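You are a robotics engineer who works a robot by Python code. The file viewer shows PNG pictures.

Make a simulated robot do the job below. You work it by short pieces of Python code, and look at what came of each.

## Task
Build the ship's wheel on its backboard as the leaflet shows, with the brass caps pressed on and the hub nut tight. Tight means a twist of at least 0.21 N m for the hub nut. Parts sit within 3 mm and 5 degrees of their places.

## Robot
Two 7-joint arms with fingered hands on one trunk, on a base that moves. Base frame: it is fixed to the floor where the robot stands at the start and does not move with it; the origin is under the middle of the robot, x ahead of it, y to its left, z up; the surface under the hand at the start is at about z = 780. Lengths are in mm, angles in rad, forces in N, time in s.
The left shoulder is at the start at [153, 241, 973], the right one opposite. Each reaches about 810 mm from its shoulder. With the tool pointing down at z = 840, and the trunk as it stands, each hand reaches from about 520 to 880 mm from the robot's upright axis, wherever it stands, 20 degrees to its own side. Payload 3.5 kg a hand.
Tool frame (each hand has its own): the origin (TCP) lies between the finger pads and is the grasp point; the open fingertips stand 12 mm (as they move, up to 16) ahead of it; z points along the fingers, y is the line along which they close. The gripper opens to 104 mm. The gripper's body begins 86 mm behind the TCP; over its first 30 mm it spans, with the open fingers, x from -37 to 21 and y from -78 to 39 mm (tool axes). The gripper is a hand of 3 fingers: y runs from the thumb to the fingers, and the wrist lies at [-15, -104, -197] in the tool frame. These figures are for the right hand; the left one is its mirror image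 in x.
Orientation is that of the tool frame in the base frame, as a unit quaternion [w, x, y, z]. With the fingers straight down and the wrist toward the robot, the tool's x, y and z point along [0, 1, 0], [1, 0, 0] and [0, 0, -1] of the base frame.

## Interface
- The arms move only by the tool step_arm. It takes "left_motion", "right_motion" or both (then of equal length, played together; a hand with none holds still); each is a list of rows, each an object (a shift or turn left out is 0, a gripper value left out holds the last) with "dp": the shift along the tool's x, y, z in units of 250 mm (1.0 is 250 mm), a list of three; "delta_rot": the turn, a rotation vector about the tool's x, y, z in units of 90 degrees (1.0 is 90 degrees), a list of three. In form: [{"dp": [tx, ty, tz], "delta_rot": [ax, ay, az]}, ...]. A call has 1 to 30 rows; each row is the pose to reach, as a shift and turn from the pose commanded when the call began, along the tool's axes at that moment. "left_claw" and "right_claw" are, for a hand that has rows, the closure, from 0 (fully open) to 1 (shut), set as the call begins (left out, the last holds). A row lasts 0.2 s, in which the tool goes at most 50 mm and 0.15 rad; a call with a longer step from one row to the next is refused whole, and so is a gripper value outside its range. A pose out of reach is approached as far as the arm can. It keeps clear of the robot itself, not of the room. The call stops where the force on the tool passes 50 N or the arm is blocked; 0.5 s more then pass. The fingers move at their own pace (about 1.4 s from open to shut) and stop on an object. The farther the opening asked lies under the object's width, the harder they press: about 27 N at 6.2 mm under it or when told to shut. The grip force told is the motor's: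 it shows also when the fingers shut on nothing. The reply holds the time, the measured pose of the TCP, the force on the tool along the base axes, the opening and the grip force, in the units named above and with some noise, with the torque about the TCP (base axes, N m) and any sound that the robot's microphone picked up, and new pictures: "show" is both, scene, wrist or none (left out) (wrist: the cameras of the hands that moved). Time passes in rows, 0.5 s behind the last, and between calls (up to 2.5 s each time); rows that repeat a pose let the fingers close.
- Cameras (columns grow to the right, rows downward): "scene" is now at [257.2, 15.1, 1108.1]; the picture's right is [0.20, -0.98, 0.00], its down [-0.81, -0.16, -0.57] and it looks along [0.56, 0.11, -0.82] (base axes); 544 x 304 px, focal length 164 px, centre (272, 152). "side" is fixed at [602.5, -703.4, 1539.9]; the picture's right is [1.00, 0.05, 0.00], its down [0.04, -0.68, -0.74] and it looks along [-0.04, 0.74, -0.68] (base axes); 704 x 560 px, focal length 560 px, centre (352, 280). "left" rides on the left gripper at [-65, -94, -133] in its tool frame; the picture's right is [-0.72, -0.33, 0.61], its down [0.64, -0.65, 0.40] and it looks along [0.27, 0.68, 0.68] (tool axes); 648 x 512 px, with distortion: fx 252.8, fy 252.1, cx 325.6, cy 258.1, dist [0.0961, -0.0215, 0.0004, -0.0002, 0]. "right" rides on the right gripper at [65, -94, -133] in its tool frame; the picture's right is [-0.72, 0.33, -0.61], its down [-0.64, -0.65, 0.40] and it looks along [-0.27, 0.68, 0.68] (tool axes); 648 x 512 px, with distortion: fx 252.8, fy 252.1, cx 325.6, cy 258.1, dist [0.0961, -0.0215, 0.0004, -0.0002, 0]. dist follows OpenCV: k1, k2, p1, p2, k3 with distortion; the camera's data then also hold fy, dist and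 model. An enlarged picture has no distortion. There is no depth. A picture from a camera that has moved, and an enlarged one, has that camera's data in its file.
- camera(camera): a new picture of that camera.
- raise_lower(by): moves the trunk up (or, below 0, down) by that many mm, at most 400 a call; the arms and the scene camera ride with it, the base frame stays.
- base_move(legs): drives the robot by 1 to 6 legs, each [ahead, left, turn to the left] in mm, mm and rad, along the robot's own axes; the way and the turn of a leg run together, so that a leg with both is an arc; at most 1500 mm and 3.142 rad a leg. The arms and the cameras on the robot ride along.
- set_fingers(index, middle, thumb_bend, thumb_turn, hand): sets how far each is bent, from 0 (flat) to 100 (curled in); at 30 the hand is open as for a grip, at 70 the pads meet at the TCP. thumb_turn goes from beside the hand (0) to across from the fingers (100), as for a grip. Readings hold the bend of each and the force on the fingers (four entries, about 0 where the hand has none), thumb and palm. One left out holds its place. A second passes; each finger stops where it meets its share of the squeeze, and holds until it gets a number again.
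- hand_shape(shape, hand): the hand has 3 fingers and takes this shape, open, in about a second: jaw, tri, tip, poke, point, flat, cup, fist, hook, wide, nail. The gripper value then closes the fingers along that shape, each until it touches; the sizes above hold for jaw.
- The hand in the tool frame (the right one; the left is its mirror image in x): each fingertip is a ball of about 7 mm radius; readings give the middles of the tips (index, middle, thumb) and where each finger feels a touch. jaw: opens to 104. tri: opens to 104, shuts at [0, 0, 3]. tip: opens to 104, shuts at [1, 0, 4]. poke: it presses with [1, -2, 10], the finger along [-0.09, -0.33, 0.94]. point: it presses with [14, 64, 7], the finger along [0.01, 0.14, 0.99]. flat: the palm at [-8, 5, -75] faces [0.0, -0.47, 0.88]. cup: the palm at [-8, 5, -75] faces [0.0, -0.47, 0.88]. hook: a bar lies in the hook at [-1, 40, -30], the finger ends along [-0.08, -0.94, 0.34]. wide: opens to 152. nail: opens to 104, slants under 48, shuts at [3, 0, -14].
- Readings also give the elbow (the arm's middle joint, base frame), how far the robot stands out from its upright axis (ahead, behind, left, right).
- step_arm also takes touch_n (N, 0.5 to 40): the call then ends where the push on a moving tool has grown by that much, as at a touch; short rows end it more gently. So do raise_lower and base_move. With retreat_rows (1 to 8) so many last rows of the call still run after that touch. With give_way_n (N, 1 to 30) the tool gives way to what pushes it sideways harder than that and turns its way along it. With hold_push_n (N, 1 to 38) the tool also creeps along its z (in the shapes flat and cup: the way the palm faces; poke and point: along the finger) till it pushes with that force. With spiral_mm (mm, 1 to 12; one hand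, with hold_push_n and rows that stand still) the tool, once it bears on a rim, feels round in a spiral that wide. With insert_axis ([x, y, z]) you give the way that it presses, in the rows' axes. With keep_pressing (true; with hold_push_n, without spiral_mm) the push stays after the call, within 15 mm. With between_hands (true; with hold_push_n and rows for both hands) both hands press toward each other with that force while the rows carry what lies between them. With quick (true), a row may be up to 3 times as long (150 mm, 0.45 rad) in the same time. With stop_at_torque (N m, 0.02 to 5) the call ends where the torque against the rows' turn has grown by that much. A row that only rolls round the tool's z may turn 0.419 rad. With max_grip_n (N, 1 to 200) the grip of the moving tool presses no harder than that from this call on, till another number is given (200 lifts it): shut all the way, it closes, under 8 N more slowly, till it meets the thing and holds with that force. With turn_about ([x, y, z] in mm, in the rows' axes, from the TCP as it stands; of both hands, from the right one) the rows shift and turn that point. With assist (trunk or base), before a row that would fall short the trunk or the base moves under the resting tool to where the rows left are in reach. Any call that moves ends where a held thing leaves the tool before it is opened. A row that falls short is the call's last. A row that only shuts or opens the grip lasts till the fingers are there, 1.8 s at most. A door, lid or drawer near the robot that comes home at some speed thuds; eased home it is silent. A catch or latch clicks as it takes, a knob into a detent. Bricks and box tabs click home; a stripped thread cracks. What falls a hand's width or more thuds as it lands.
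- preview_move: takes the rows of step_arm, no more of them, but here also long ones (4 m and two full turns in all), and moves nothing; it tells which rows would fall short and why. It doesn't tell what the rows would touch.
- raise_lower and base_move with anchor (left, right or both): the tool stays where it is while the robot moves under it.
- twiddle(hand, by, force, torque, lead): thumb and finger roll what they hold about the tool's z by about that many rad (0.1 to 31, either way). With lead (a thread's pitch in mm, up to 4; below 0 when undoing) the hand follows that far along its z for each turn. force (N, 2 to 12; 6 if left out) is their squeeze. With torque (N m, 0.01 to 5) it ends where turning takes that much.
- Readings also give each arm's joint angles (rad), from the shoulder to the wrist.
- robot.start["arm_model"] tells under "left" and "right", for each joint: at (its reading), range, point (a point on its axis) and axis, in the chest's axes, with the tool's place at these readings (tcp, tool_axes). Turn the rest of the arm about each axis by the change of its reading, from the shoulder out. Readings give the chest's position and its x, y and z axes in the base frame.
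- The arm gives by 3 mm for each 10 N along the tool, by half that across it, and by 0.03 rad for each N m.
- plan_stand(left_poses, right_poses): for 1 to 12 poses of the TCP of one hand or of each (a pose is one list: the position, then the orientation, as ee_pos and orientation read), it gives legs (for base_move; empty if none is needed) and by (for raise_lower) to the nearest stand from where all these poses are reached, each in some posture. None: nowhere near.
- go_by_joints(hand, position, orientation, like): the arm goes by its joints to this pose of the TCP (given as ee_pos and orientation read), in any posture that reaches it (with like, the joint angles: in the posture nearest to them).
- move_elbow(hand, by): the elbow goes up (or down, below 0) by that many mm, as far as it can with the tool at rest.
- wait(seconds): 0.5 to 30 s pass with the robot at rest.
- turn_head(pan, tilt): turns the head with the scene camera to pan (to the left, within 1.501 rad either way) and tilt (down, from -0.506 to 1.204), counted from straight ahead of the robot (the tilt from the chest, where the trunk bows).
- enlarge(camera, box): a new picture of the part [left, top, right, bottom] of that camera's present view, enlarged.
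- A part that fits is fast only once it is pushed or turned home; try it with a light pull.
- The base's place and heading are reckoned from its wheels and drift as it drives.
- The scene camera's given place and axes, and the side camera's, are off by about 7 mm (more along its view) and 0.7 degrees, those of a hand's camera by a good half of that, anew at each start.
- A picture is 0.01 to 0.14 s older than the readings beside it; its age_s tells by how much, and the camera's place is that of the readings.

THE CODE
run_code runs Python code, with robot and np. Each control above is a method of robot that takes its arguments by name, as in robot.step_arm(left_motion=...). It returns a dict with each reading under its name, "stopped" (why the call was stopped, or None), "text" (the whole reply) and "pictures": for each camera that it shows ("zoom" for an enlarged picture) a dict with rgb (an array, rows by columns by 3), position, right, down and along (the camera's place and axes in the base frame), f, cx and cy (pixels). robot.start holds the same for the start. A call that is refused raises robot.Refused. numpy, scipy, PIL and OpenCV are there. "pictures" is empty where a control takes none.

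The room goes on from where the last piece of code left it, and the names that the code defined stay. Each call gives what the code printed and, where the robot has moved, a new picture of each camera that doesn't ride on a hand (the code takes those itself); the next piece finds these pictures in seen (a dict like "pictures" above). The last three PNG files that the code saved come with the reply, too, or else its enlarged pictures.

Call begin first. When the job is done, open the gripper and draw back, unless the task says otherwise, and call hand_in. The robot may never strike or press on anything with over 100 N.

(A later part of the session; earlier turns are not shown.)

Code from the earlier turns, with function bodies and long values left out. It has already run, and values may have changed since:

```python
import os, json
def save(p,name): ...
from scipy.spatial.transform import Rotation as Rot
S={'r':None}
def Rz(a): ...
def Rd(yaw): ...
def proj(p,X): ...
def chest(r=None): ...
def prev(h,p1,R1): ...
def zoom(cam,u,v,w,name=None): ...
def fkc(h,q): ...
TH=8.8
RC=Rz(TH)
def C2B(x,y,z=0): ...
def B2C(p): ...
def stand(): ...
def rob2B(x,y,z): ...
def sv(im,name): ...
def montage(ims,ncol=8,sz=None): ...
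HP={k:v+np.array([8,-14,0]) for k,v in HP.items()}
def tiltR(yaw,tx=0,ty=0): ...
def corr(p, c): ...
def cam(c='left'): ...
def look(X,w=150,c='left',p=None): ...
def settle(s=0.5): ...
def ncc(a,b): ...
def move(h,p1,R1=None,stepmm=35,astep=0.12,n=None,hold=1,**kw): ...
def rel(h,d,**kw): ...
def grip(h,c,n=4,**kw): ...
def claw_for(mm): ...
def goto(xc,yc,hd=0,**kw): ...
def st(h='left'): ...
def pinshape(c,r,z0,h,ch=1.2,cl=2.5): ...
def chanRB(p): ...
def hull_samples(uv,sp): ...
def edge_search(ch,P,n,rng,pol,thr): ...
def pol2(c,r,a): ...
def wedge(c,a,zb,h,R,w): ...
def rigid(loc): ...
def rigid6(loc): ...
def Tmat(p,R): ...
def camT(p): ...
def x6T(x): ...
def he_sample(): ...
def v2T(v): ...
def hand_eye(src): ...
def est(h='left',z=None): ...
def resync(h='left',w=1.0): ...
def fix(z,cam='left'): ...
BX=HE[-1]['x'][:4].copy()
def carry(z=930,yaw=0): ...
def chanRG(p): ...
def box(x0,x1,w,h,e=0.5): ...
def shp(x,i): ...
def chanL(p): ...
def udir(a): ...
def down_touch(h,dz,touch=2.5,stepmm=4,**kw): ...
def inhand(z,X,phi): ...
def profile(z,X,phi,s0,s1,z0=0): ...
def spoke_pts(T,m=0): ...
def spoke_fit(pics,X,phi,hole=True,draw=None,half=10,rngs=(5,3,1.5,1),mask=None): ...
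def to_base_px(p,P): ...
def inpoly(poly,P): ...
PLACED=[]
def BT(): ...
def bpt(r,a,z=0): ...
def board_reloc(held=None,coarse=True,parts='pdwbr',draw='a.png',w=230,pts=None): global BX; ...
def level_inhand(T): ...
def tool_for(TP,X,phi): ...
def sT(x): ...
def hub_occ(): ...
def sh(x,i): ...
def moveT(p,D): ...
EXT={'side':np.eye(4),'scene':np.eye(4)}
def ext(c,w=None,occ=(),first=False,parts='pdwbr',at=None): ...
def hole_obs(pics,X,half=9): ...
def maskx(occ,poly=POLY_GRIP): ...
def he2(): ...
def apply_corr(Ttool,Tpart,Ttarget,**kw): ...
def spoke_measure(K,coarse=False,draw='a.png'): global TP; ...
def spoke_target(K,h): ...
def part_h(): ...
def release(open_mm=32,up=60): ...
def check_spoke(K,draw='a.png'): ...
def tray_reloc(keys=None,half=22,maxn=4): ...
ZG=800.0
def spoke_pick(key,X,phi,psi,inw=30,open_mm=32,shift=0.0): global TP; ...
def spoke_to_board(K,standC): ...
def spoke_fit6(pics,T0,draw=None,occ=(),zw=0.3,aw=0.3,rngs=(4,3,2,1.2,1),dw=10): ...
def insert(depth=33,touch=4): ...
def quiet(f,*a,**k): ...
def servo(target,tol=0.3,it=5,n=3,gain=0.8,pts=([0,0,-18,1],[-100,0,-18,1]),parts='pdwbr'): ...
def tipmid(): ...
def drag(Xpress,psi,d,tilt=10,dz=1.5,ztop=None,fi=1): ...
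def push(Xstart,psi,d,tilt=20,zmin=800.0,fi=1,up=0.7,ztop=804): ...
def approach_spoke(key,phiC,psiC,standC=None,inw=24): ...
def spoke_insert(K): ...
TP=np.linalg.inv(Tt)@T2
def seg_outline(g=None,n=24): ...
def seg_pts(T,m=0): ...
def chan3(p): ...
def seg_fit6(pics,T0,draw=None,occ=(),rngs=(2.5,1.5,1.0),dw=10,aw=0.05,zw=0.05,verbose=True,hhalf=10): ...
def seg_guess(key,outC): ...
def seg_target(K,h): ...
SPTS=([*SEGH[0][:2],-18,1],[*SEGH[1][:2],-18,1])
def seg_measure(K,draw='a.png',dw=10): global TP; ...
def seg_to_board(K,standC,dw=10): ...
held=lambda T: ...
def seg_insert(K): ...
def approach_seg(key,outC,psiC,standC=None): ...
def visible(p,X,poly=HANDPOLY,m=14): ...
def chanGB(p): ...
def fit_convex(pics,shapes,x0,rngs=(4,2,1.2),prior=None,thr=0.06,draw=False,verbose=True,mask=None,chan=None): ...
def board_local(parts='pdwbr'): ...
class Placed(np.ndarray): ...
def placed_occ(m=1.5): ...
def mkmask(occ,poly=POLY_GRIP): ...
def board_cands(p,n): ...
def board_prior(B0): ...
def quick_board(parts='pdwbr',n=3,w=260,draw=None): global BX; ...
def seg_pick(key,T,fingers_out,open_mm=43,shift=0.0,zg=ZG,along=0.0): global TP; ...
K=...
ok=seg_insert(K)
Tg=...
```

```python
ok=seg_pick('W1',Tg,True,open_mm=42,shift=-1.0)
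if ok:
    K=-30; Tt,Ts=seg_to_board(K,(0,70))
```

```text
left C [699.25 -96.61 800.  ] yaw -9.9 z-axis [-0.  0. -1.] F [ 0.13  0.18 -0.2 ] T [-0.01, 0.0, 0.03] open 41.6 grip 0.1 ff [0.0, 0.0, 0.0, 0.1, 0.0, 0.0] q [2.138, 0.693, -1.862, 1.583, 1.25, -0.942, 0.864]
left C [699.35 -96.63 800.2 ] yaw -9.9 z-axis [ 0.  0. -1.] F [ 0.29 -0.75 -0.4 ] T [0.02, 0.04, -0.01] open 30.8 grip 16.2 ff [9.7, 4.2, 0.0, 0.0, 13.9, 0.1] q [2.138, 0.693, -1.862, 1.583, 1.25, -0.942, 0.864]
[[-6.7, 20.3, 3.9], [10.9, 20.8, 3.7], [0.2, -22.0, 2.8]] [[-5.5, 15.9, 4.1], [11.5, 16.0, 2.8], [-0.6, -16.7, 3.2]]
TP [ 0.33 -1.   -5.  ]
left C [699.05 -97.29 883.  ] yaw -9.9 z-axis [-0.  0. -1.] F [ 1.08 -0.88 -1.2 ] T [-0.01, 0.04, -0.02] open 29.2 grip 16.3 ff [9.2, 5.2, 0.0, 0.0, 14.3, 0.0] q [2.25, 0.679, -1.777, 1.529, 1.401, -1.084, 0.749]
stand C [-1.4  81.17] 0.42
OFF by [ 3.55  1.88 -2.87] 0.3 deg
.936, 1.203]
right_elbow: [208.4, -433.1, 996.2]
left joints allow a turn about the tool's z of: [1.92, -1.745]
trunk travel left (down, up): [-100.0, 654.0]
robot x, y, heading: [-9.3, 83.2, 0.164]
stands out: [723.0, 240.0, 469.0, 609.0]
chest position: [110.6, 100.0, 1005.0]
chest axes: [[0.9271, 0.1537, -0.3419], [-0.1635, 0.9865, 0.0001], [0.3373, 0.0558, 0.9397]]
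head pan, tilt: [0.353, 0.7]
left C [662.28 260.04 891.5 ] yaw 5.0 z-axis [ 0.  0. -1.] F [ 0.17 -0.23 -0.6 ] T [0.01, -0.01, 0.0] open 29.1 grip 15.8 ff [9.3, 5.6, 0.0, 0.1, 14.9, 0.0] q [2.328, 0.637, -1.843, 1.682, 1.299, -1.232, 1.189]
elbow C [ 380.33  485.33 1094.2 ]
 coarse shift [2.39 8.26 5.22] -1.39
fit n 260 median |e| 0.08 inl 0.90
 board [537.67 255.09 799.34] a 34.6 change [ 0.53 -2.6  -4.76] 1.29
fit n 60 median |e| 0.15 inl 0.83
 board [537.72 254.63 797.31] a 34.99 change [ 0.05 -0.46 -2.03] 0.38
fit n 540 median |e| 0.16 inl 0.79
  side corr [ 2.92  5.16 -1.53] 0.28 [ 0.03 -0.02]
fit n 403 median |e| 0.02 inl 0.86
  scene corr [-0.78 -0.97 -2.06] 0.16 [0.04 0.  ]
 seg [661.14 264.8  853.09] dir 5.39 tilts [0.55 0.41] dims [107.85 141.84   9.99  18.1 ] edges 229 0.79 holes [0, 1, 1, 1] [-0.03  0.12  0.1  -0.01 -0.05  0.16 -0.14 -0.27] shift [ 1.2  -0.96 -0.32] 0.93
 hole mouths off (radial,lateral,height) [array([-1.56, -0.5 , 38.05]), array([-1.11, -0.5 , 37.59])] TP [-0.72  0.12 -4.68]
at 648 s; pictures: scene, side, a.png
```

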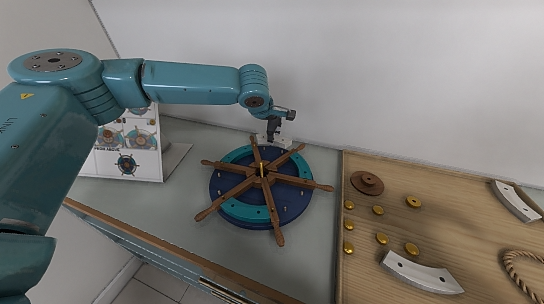

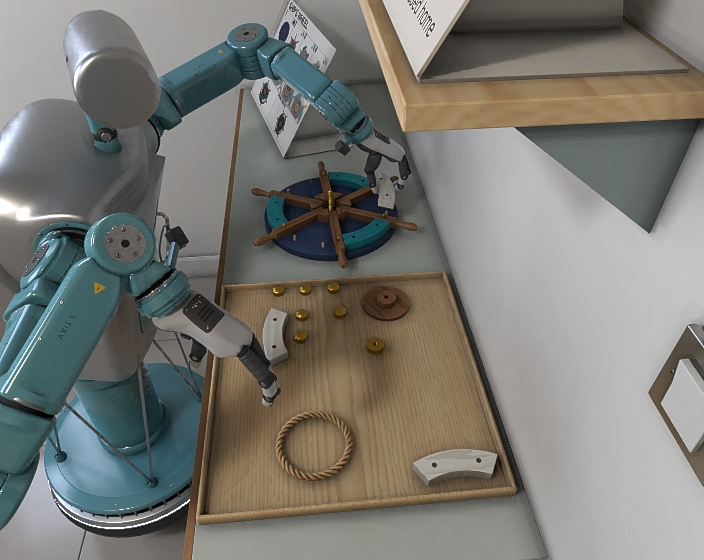

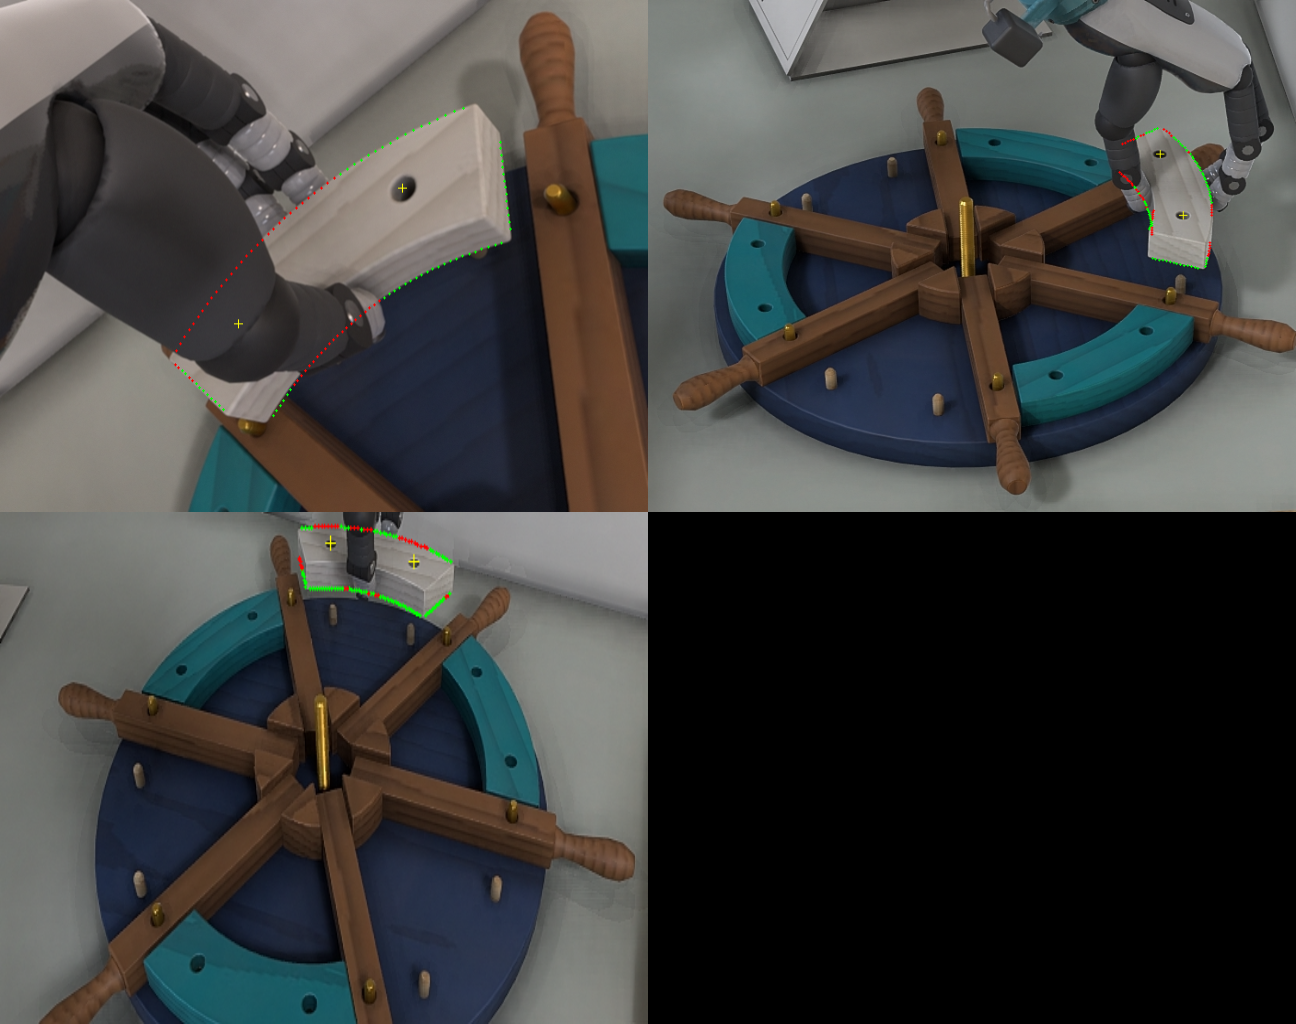

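```python
def extzoom(c,X,w):
    p=moveT(robot.camera(camera=c)['pictures'][c],EXT[c]); u,v=proj(p,X)[0]
    z=moveT(corr(zoom(c,u,v,w),np.zeros(6)),EXT[c]); z['ext']=True; return z
def seg_ext(T0,draw=None,verbose=False):
    occ=[seg_pts(T0,2)]
    for c in('side','scene'): quiet(ext,c,occ=occ)
    es=[extzoom('side',T0[:3,3],118),extzoom('scene',T0[:3,3],92)]
    return seg_fit6(es,T0,draw,verbose=verbose,aw=0.15)
def servo2(target,fitter,tol=0.45,it=4,gain=0.8,pts=SPTS,draw=None,ztol=1.0):
    global TP
    for i in range(it+1):
        Tt=Tmat(*est()); Tp=fitter(Tt@TP,draw); TP=np.linalg.inv(Tt)@Tp; L=np.linalg.inv(target())@Tp
        e=np.array([(L@q-q)[:3] for q in np.array(pts,float)]); print('  err',e.ravel(),'tilt',np.degrees(L[:2,2]))
        if np.abs(e[:,:2]).max()<tol and np.abs(e[:,2]).max()<ztol: return True
        if i==it: return False
        D=np.linalg.inv(L); Dg=Tmat(D[:3,3]*gain,Rot.from_rotvec(gain*Rot.from_matrix(D[:3,:3]).as_rotvec()*[0.6,0.6,1]).as_matrix())
        apply_corr(Tt,Tp,Tp@Dg,hold=1); settle()
BX[3]=799.0
T=seg_ext(Tmat(*est())@TP,'a.png',True)
servo2(lambda:seg_target(K,21.5),seg_ext,it=4,draw='b.png')
```

```text
seg [661.27 264.8  854.55] dir 5.45 tilts [0.73 0.54] dims [107.84 141.85  10.    18.1 ] edges 167 0.9 holes [0, 0, 1, 1] [-0.04  0.31 -0.16 -0.06 -0.05  0.36 -0.05 -0.14] shift [-0.08 -0.03  0.8 ] 0.09
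  err [-1.48 -0.42 16.42 -0.93 -0.41 15.79] tilt [ 0.66 -0.56]
  err [-0.   -0.48  3.69 -0.2  -0.48  3.19] tilt [ 1.09 -0.45]
  err [ 0.15  0.24  1.24 -0.13  0.24  1.1 ] tilt [ 0.42 -0.13]
  err [ 0.59  0.95 -0.22 -1.09  0.98 -0.21] tilt [ 0.7 -0. ]
  err [ 0.86 -0.23 -0.53 -0.12 -0.22 -0.31] tilt [0.24 0.19]
at 653 s; pictures: scene, side, a.png, b.png
```

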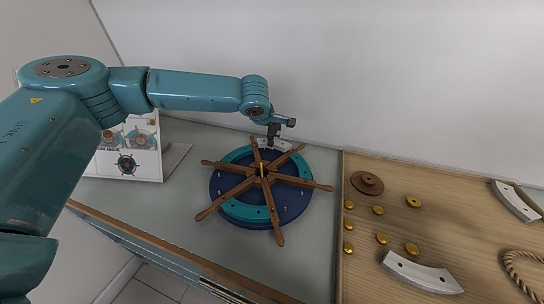

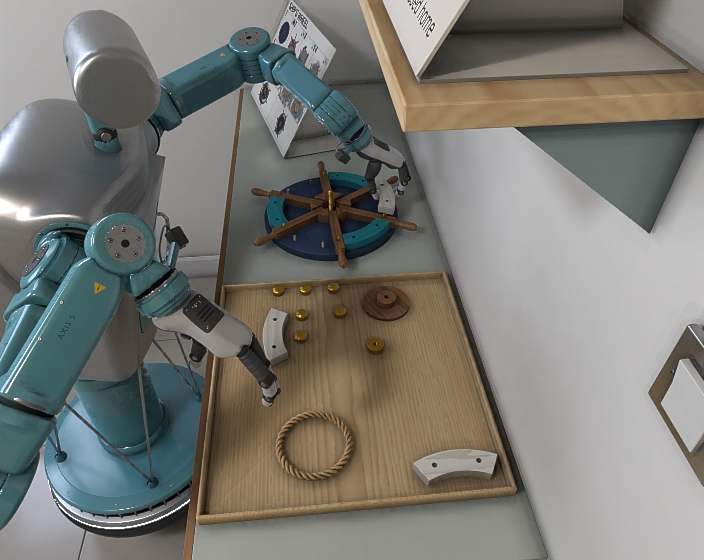

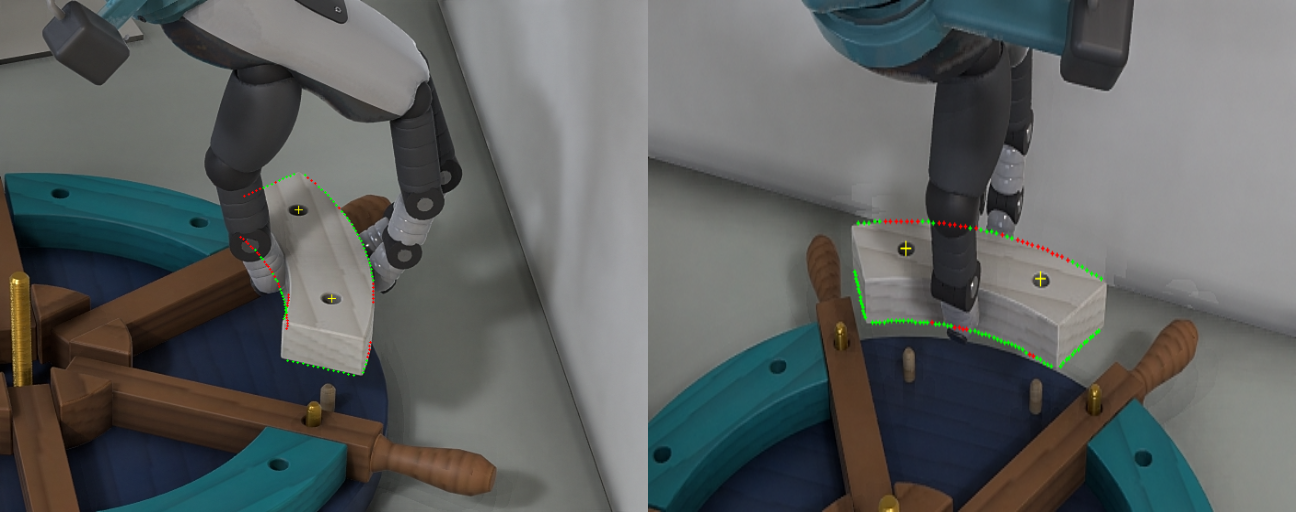

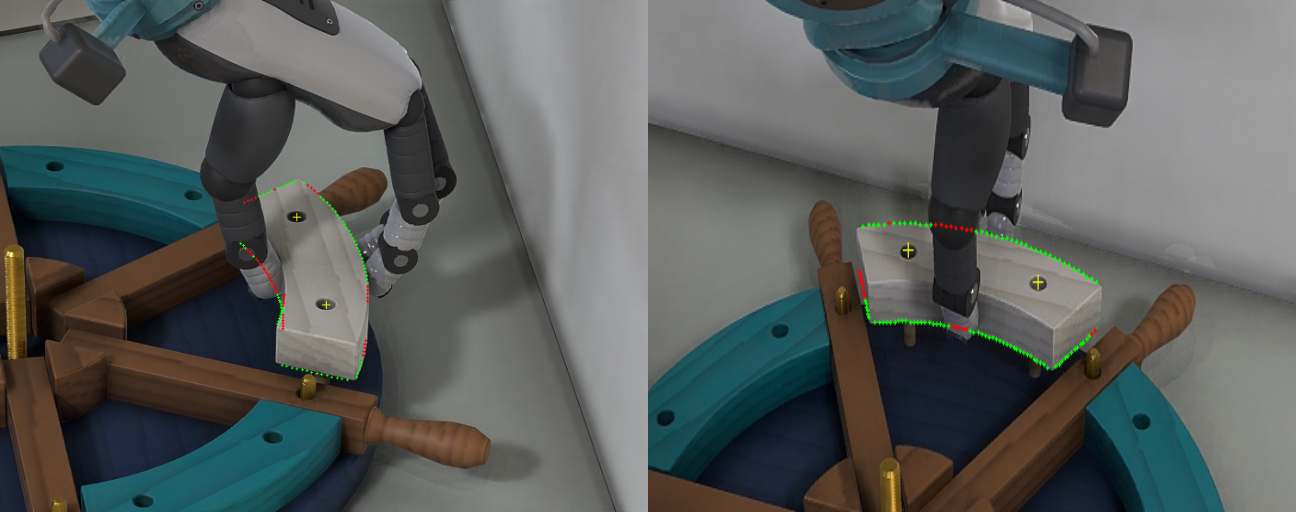

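```python
def seg_insert2(K,pre=True):
    if pre: servo2(lambda:seg_target(K,21.5),seg_ext,it=4,tol=0.6)
    for i in range(2): r=rel('left',[0,0,-3.6],hold=1)
    settle(); servo2(lambda:seg_target(K,13.8),seg_ext,it=4,tol=0.5)
    for i in range(3):
        r=rel('left',[0,0,-1.8],hold=1); settle()
    Ts=seg_ext(Tmat(*est())@TP,'a.png',True); st()
    L=np.linalg.inv(seg_target(K,0))@Ts; hs=[(L@q-q)[2] for q in np.array(SPTS)]; print([(L@q-q)[:3] for q in np.array(SPTS)])
    if max(hs)>10.2 or abs(hs[0]-hs[1])>1.5: print('NOT ENTERED',hs); return False
    h=insert(max(hs)+3)
    if h<1.5:
        release(45); PLACED.append(('seg',K)); settle(); save(look(bpt(125,BX[2]+K,10),300),'a.png'); return True
    seg_ext(Tmat(*est())@TP,'a.png',True); return False
servo2(lambda:seg_target(K,21),seg_ext,it=2,tol=0.6)
ok=seg_insert2(K,False); print(ok)
```

```text
err [ 0.78 -0.29 -0.02 -0.23 -0.28  0.23] tilt [0.41 0.22]
  err [-0.73 -0.76 -0.22  0.39 -0.75 -0.02] tilt [-0.19  0.17]
  err [-0.71  0.24  0.65 -0.17  0.24  0.88] tilt [-0.14  0.2 ]
  err [-0.56  0.31 -0.07 -0.12  0.31  0.07] tilt [-0.28  0.12]
  err [ 0.08 -0.58 -0.22  0.03 -0.58 -0.12] tilt [-0.3   0.09]
  err [-0.23  0.37  0.76 -0.28  0.37  0.83] tilt [-0.26  0.06]
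 seg [662.01 265.45 825.63] dir 5.79 tilts [-0.36 -0.52] dims [107.85 141.85  10.01  18.1 ] edges 160 0.88 holes [0, 0, 1, 1] [ 0.    0.52 -0.08 -0.1  -0.04  0.58  0.03 -0.06] shift [ 0.29 -0.3   0.69] 0.8
left C [661.88 265.97 819.4 ] yaw 5.0 z-axis [ 0.02 -0.   -1.  ] F [ 0.04 -0.41  0.2 ] T [0.0, 0.0, -0.03] open 28.6 grip 16.4 ff [10.4, 4.2, 0.1, 0.0, 14.8, 0.0] q [2.19, 0.672, -1.881, 1.749, 1.11, -1.148, 1.304]
[array([-0.58, -0.25,  8.31]), array([ 0.32, -0.24,  8.9 ])]
STOPPED: stopped in row 6 (left hand): the force on the tool changed by as much as was asked; the commanded pose now lies on the row's line, as far along as the tool got
left C [662.29 266.01 810.4 ] yaw 5.0 z-axis [ 0.02 -0.   -1.  ] F [0.09 0.59 0.6 ] T [-0.04, 0.04, 0.0] open 29.2 grip 16.1 ff [10.4, 5.1, 0.1, 0.0, 15.4, 0.1] q [2.169, 0.67, -1.883, 1.749, 1.089, -1.141, 1.314]
bottom above board -1.312736323240074
True
at 668 s; pictures: scene, side, a.png
```

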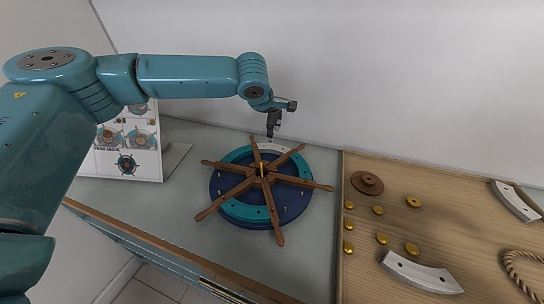

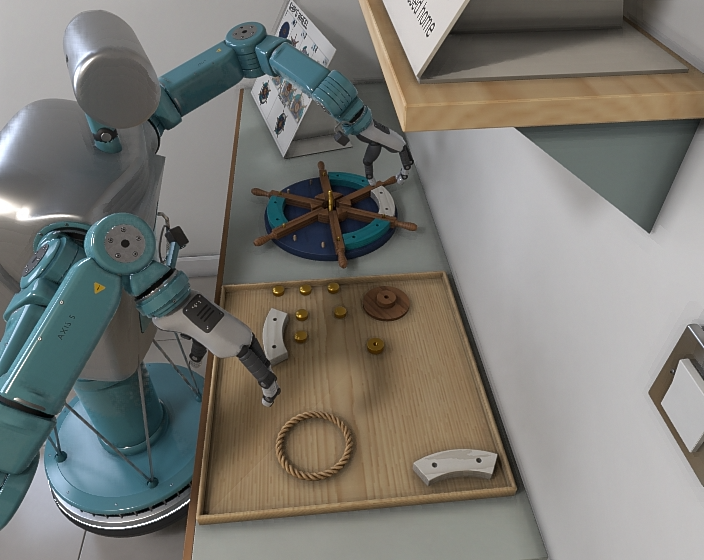

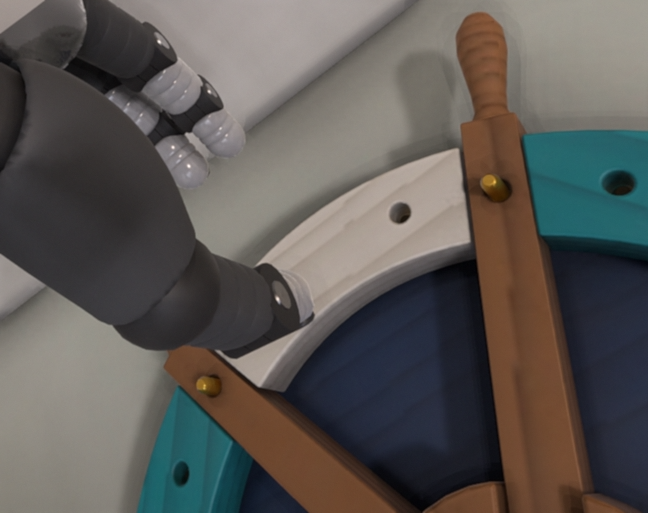

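```python
carry(910); goto(10,-500,-12)
T=seg_guess('W2',90); print(B2C(T[:3,3])); print(prev('left',T[:3,3]+[0,0,72],tiltR(-90)))
```

```text
stand C [   1.79 -500.26] -12.12
[ 683.23 -382.7   802.5 ]
every row is in reach
left fingertips at the last pose, as now bent (base frame): [[733.0, -303.0, 871.0], [750.0, -301.0, 871.0], [730.0, -242.0, 872.0]]
at 674 s; pictures: scene, side
```

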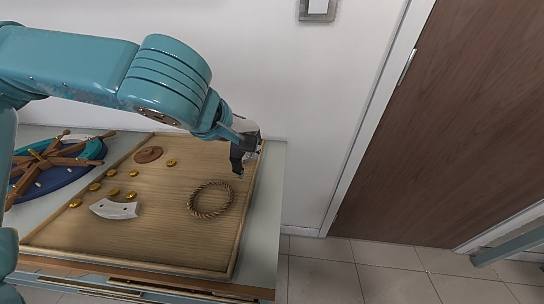

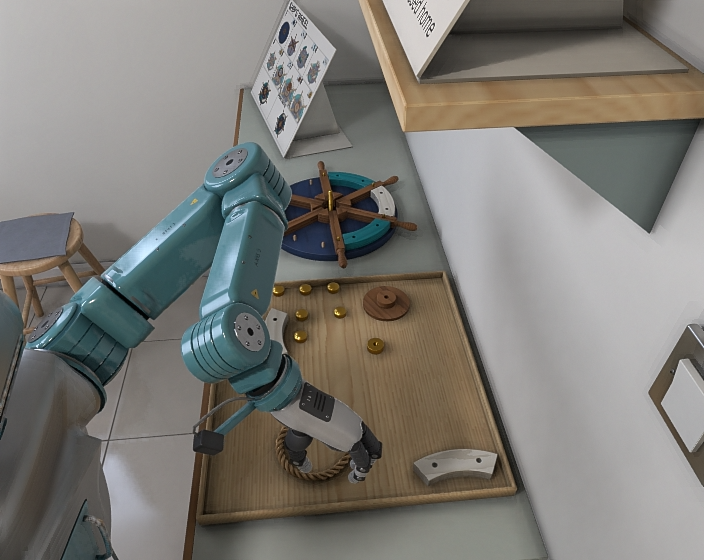

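```python
move('left',T[:3,3]+RC@[-40,0,72],tiltR(-90)); settle(); st(); tray_reloc(['W2a','W2b'])
p,R,P_,A_=fkc('left',S['r']['left_joint angles']); c,C=chest()
for i in (3,4,5,6): print(i,B2C(c+C@P_[i]),B2C(C@A_[i]))
save(cam(),'a.png')
```

```text
left C [ 644.94 -383.38  874.9 ] yaw -90.2 z-axis [-0.  0. -1.] F [ 0.02  0.1  -0.4 ] T [0.0, 0.05, 0.01] open 45.3 grip 0.0 ff [0.1, 0.0, 0.0, 0.1, 0.0, 0.1] q [2.121, 0.941, -1.627, 1.442, 2.171, -1.269, -0.899]
  W2b [-1.19  1.29] 3.8 0.87 0.02
  W2a [-1.44  1.32] 3.8 0.06 0.05
reloc [-1.19  1.29  0.  ] turn 0.0 res 0.0
3 [ 433.61 -117.38 1035.28] [ 0.16 -0.   -0.99]
4 [ 518.66 -153.94 1048.99] [-0.75  0.65 -0.12]
5 [ 659.95 -277.78 1071.65] [-0.62 -0.62  0.47]
6 [ 659.89 -310.93 1027.77] [0.  0.6 0.8]
at 678 s; pictures: scene, side, a.png
```

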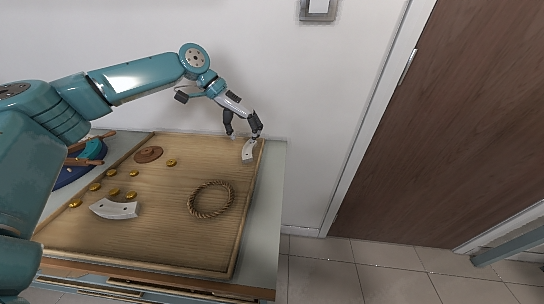

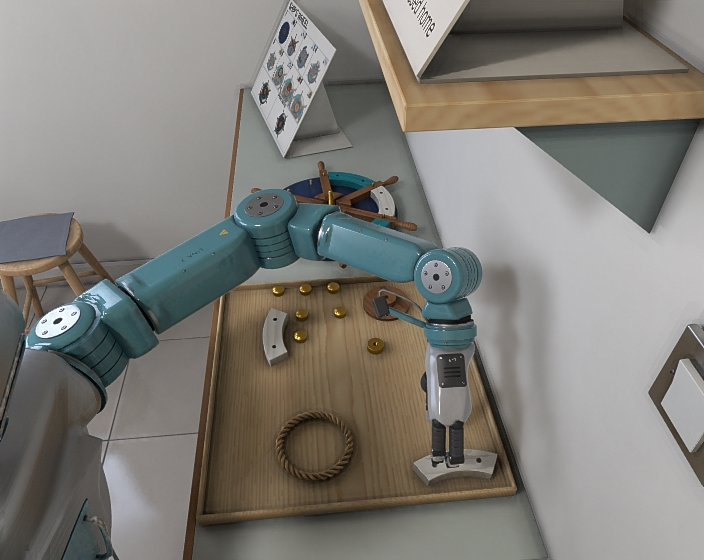

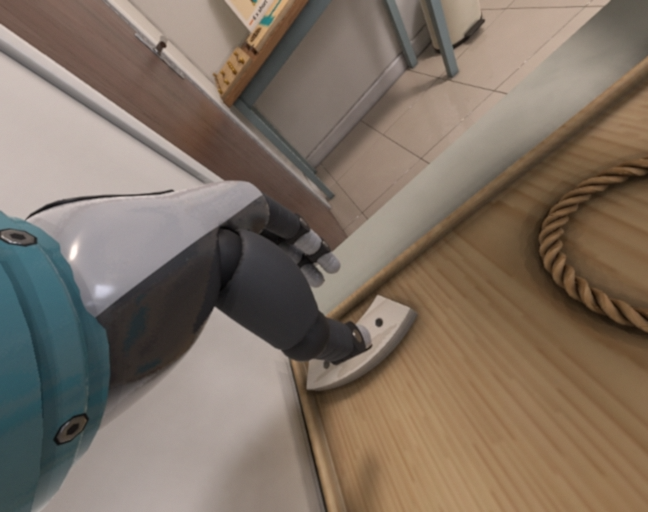

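```python
Tg=approach_seg('W2',90,-90,None)
```

```text
left C [ 684.37 -380.98  873.8 ] yaw -90.2 z-axis [-0. -0. -1.] F [ 0.13  0.18 -0.4 ] T [-0.03, 0.03, 0.01] open 45.3 grip 0.1 ff [0.0, 0.1, 0.0, 0.0, 0.0, 0.1] q [2.086, 0.826, -1.599, 1.196, 2.183, -1.34, -1.012]
  W2b [0.51 0.04] 3.82 0.81 0.03
reloc [0.51 0.04 0.  ] turn 0.0 res 0.0
 seg [ 681.83 -381.08  803.5 ] dir 91.92 tilts [-0.  0.] dims [107.84 141.87   9.99  18.11] edges 94 1.0 holes [0] [ 0.16 -0.07] shift [-0.72  0.29  0.  ] 0.24
at 679 s; pictures: scene, side, a.png, b.png
```

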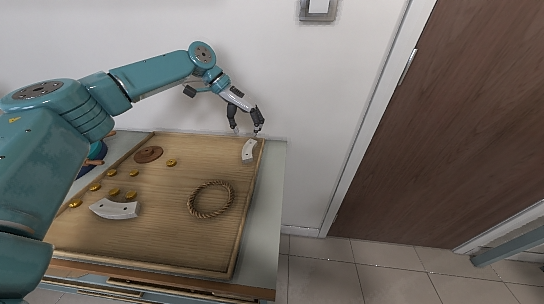

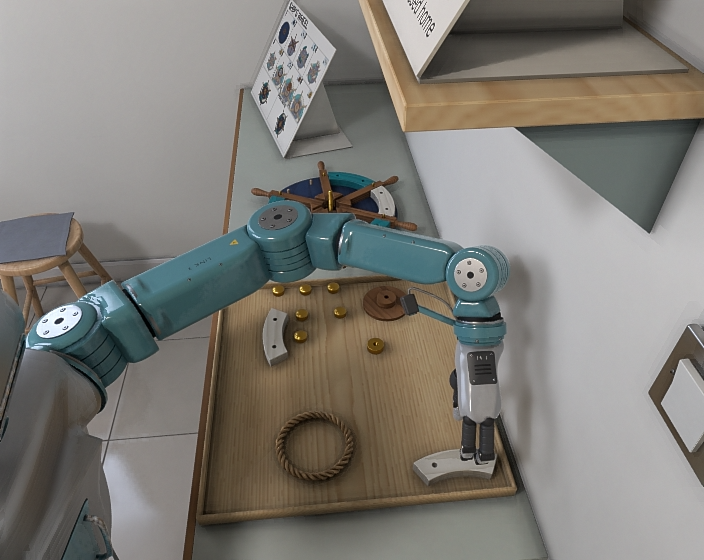

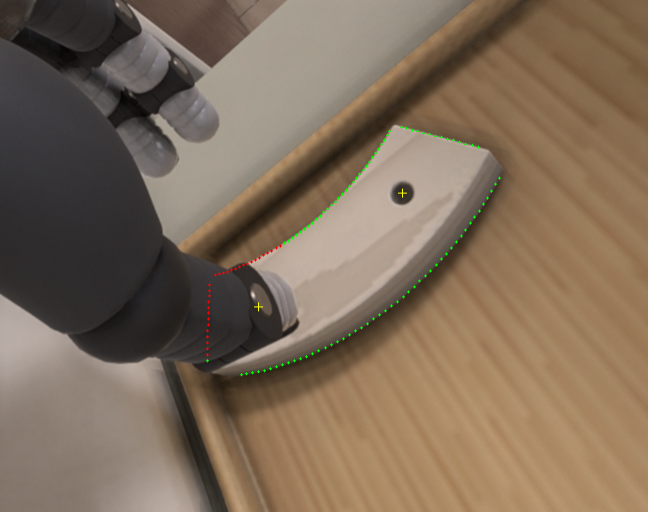

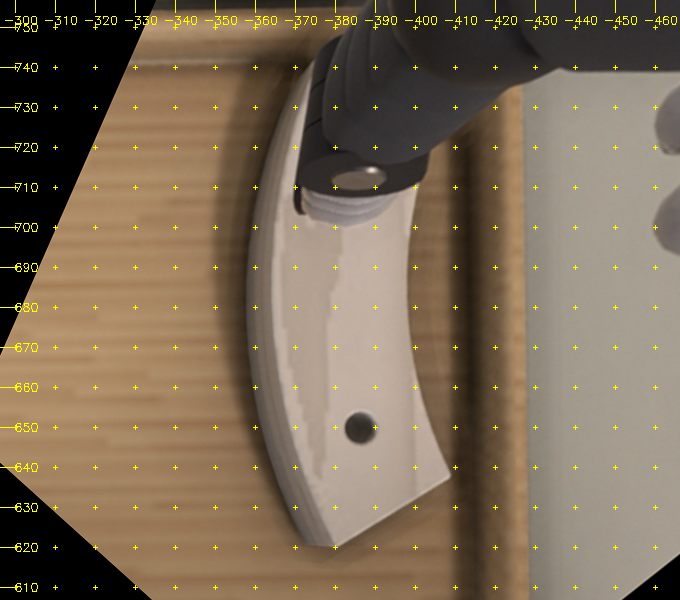

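```python
def seg_to_board(K,standC):
    o,th=stand(); Tg=seg_target(K,70)@np.linalg.inv(TP); pt,Rt=Tg[:3,3],Tg[:3,:3]
    move('left',rob2B(500,170,905),Rz(th-TH)@Rt)
    goto(*standC)
    move('left',pt+[0,0,10],Rt); settle(); st(); print('elbow C',B2C(S['r']['left_elbow']))
    board_reloc(held,draw='b.png'); quick_board()
    Tg=seg_target(K,34)@np.linalg.inv(TP); move('left',Tg[:3,3],Tg[:3,:3]); settle()
    return seg_ext(Tmat(*est())@TP,'a.png',True)
ok=seg_pick('W2',Tg,False,open_mm=41,shift=-1.2,zg=800.5)
if ok:
    rel('left',[-60,0,0])
    K=90; Ts=seg_to_board(K,(-90,130))
```

```text
left C [ 683.79 -379.48  798.5 ] yaw -88.4 z-axis [-0. -0. -1.] F [0.57 0.42 1.6 ] T [-0.06, -0.04, -0.01] open 39.0 grip 0.1 ff [0.1, 2.0, 0.0, 0.0, 0.0, 0.0] q [1.962, 0.86, -1.637, 1.257, 2.159, -1.18, -1.047]
left C [ 684.1  -380.13  799.4 ] yaw -88.4 z-axis [-0.  0. -1.] F [-0.49  0.08 -0.2 ] T [0.01, 0.0, 0.02] open 28.3 grip 16.1 ff [9.6, 5.5, 0.0, 0.0, 15.1, 0.0] q [1.962, 0.859, -1.639, 1.257, 2.157, -1.18, -1.047]
[[-5.9, 20.9, 4.1], [11.0, 22.2, 4.1], [-0.1, -23.6, 3.4]] [[-7.0, 17.4, 3.5], [12.1, 18.0, 4.1], [0.6, -18.3, 2.5]]
TP [-2.1 -1.  -5. ]
left C [ 683.93 -381.22  884.1 ] yaw -88.4 z-axis [-0.  0. -1.] F [-0.27  0.24 -0.8 ] T [-0.01, 0.0, -0.02] open 28.3 grip 15.8 ff [9.6, 5.5, 0.0, 0.1, 15.0, 0.0] q [2.107, 0.831, -1.599, 1.206, 2.176, -1.339, -0.969]
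stand C [-94.77 132.36] 0.02
left C [468.36 359.78 891.9 ] yaw -55.1 z-axis [-0.   -0.01 -1.  ] F [-0.78  0.22  0.1 ] T [0.0, 0.04, 0.01] open 28.9 grip 16.2 ff [10.2, 6.1, 0.0, 0.0, 16.5, 0.1] q [2.264, 1.08, -1.71, 1.862, 1.906, -1.044, -0.213]
elbow C [ 202.38  628.13 1048.7 ]
 coarse shift [2.72 1.62 6.18] 0.21
fit n 163 median |e| 0.09 inl 0.92
 board [539.82 258.45 810.21] a 34.92 change [-0.62  2.2   5.02] -0.27
 seg [467.4  362.78 861.11] dir 125.66 tilts [-0.27  0.52] dims [107.85 141.85  10.    18.1 ] edges 55 0.71 holes [] [] shift [-0.69 -1.14 -1.33] 0.52
at 697 s; pictures: scene, side, b.png, a.png
```

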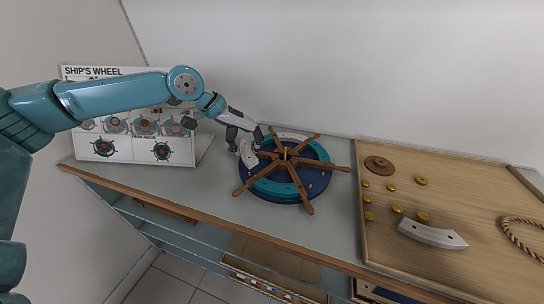

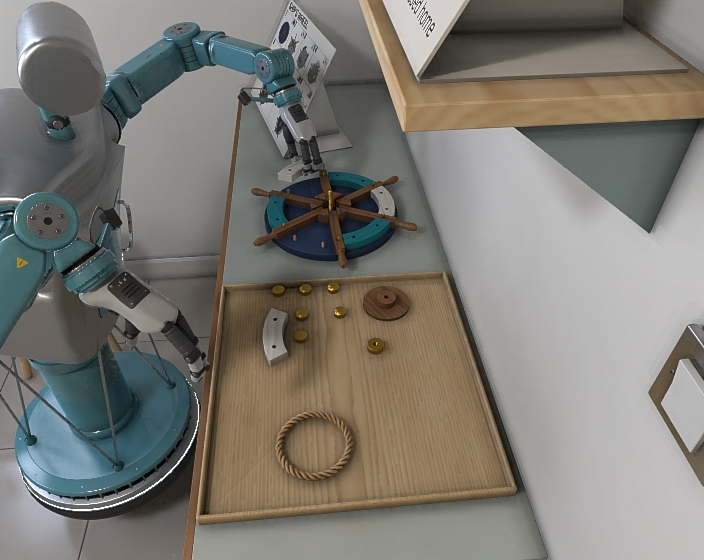

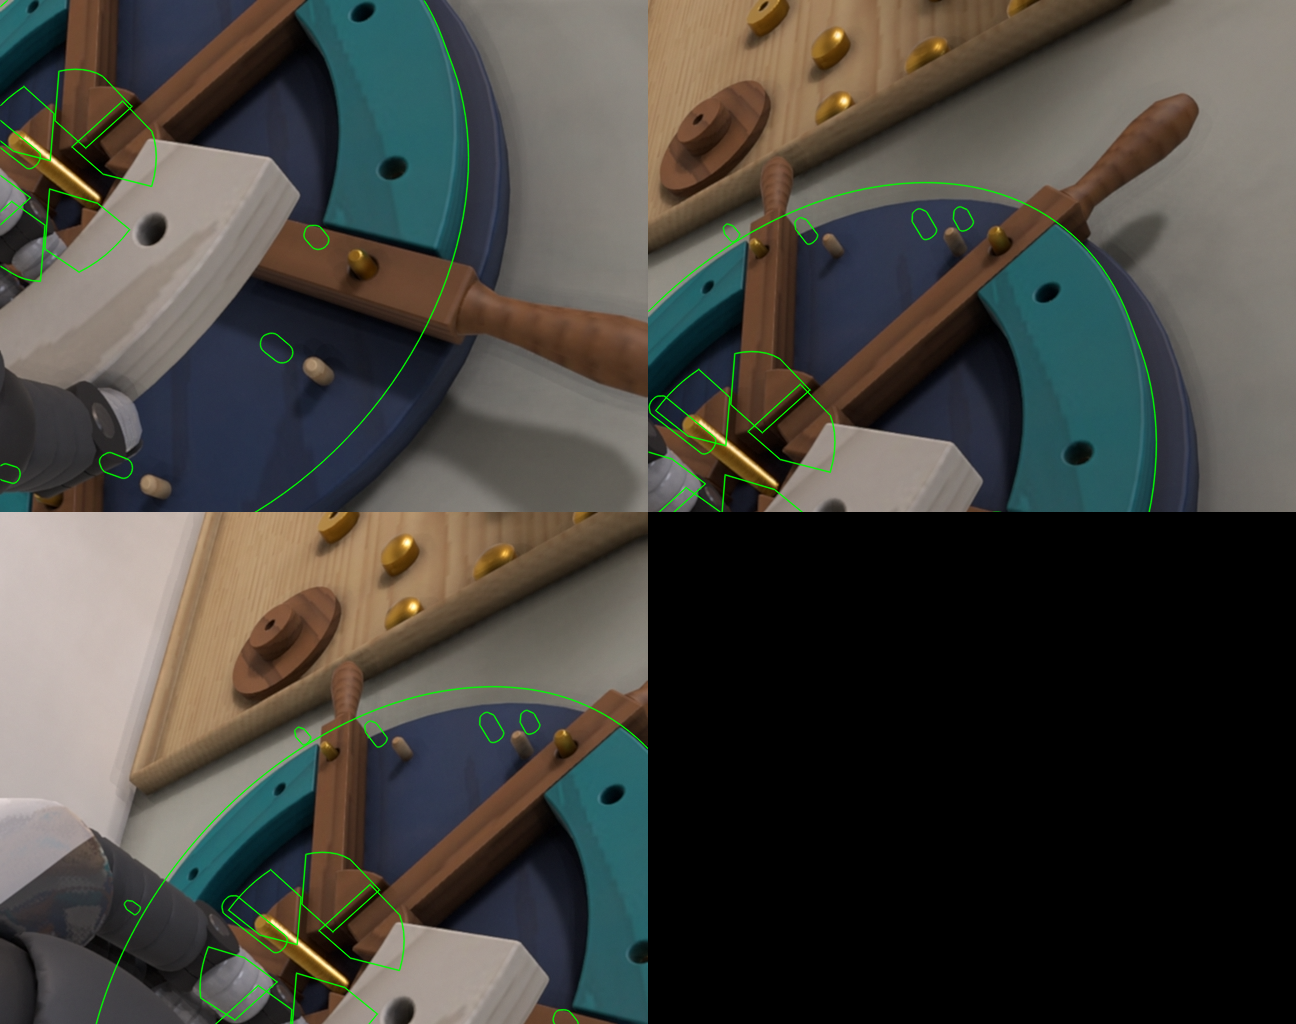

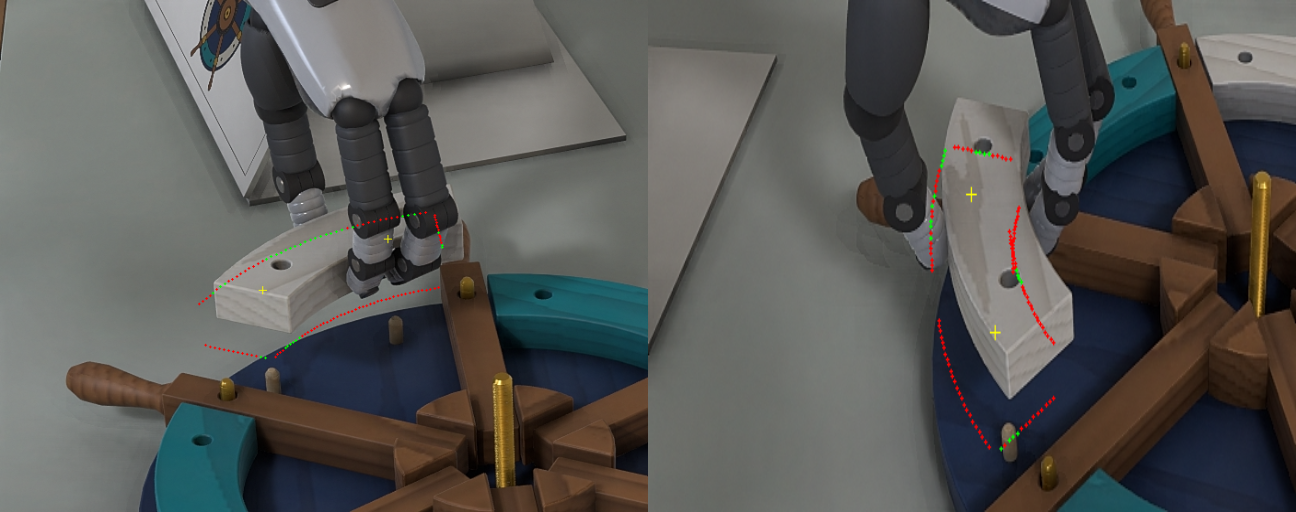

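```python
ZB=799.0
def strong_z(B0): return lambda y:np.r_[[(y[3]-ZB)*0.4]*40,(y[2]-B0[2])*1,(y[:2]-B0[:2])*0.05]
def hand_board(draw=None,rngs=(6,4,2.5,1.5,1),n=4):
    global BX
    p=cam(); occ=[held(p['tool'])] if held else []
    pics=[look(X,260,p=p) for X in board_cands(p,n)]
    x,ims=fit_convex(pics,rigid(board_local('pdbr')),BX,rngs=rngs,mask=mkmask(occ+placed_occ(3)),prior=strong_z(BX.copy()),draw=True)
    if draw: sv(montage(ims,2),draw)
    print(' board',B2C([x[0],x[1],x[3]]),'a',round(x[2]-TH,2),'change',B2C([*(x-BX)[:2],(x-BX)[3]]),round((x-BX)[2],2)); BX=x
TP=np.linalg.inv(Tmat(*est()))@Tmat(*est())@TP
c=C2B(537.7,254.6); BX=np.array([c[0],c[1],TH+35,ZB])
hand_board('b.png',rngs=(10,8,6,4,2.5,1.5,1))
```

```text
fit n 835 median |e| 0.16 inl 0.87
 board [531.33 262.94 798.88] a 34.99 change [-6.37  8.34 -0.12] -0.01
at 697 s; pictures: b.png
```

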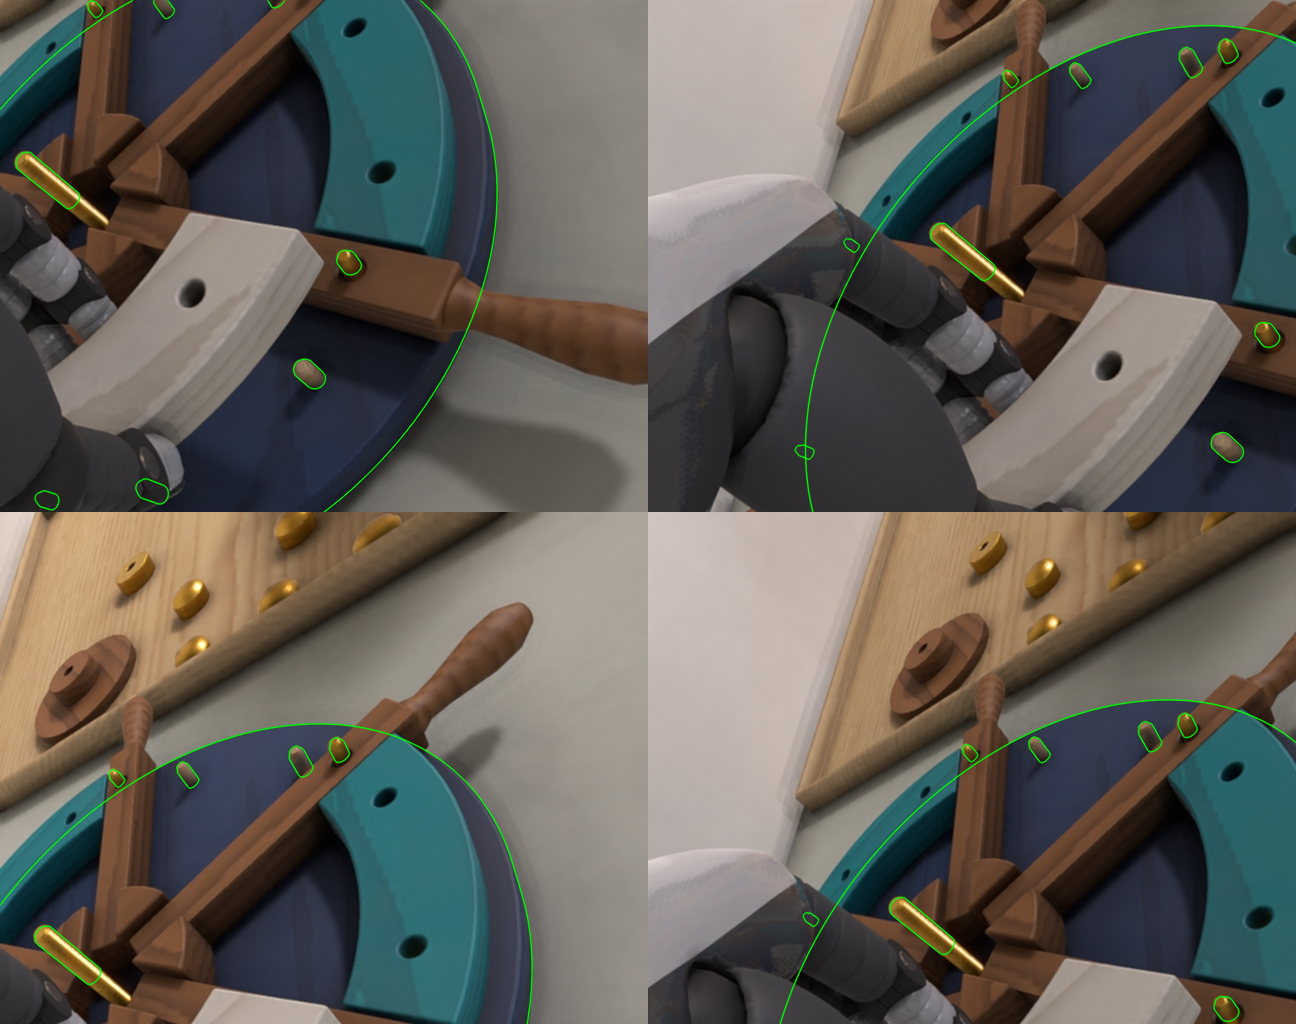

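```python
cw=C2B(539.82,258.45); Dw=BT()@np.linalg.inv(Tmat([cw[0],cw[1],810.2],Rz(TH+34.92)))
for c in EXT: EXT[c]=Dw@EXT[c]
occ=[held(Tmat(*est()))]
e1=ext('side',occ=occ,first=True); e2=ext('scene',occ=occ,first=True); e1=ext('side',occ=occ); e2=ext('scene',occ=occ)
sv(montage([e1['dbg'],e2['dbg']],2),'b.png')
Tg_=camT(robot.camera(camera='scene')['pictures']['scene']); MS=np.linalg.inv(Tg_)@EXT['scene']@Tg_; print(MS[:3,3],np.degrees(Rot.from_matrix(MS[:3,:3]).as_rotvec()))
def scene_coarse(occ=()):
    global BX
    Tg_=camT(robot.camera(camera='scene')['pictures']['scene']); EXT['scene']=Tg_@MS@np.linalg.inv(Tg_); E0=EXT['scene'].copy(); B0=BT()
    z=quiet(ext,'scene',occ=occ); D=np.linalg.inv(EXT['scene']@np.linalg.inv(E0))@B0; EXT['scene']=E0
    x=np.array([D[0,3],D[1,3],np.degrees(np.arctan2(D[1,0],D[0,0])),ZB]); print(' scene coarse',B2C([*(x-BX)[:2],D[2,3]-ZB]),round(x[2]-BX[2],2))
    BX=x; EXT['side']=BT()@np.linalg.inv(B0)@EXT['side']
Tg=seg_target(K,34)@np.linalg.inv(TP); move('left',Tg[:3,3],Tg[:3,:3]); settle()
hand_board(rngs=(2.5,1.5,1))
Ts=seg_ext(Tmat(*est())@TP,'a.png',True)
```

```text
fit n 535 median |e| 0.20 inl 0.79
  side corr [ 0.14 -0.49 -0.02] -0.01 [0.   0.05]
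fit n 314 median |e| 0.03 inl 0.86
  scene corr [ 0.15 -0.13 -0.57] -0.04 [ 0.05 -0.23]
fit n 540 median |e| 0.17 inl 0.78
  side corr [-0.02  0.08 -0.03] 0.01 [-0.    0.01]
fit n 316 median |e| 0.35 inl 0.86
  scene corr [-0.04 -0.01  0.07] 0.02 [ 0.   -0.01]
[ -3.54  -0.67 -12.3 ] [0.06 0.28 0.46]
fit n 578 median |e| 0.14 inl 0.89
 board [531.02 262.41 799.47] a 35.05 change [-0.32 -0.53  0.59] 0.06
 seg [459.24 367.71 852.81] dir 126.32 tilts [-0.49  0.54] dims [107.88 141.85  10.02  18.07] edges 185 0.93 holes [0, 0, 1] [ 0.06 -0.18 -0.11  0.1  -0.2   0.03] shift [-0.55 -0.    1.99] 1.15
at 698 s; pictures: scene, side, b.png, a.png
```

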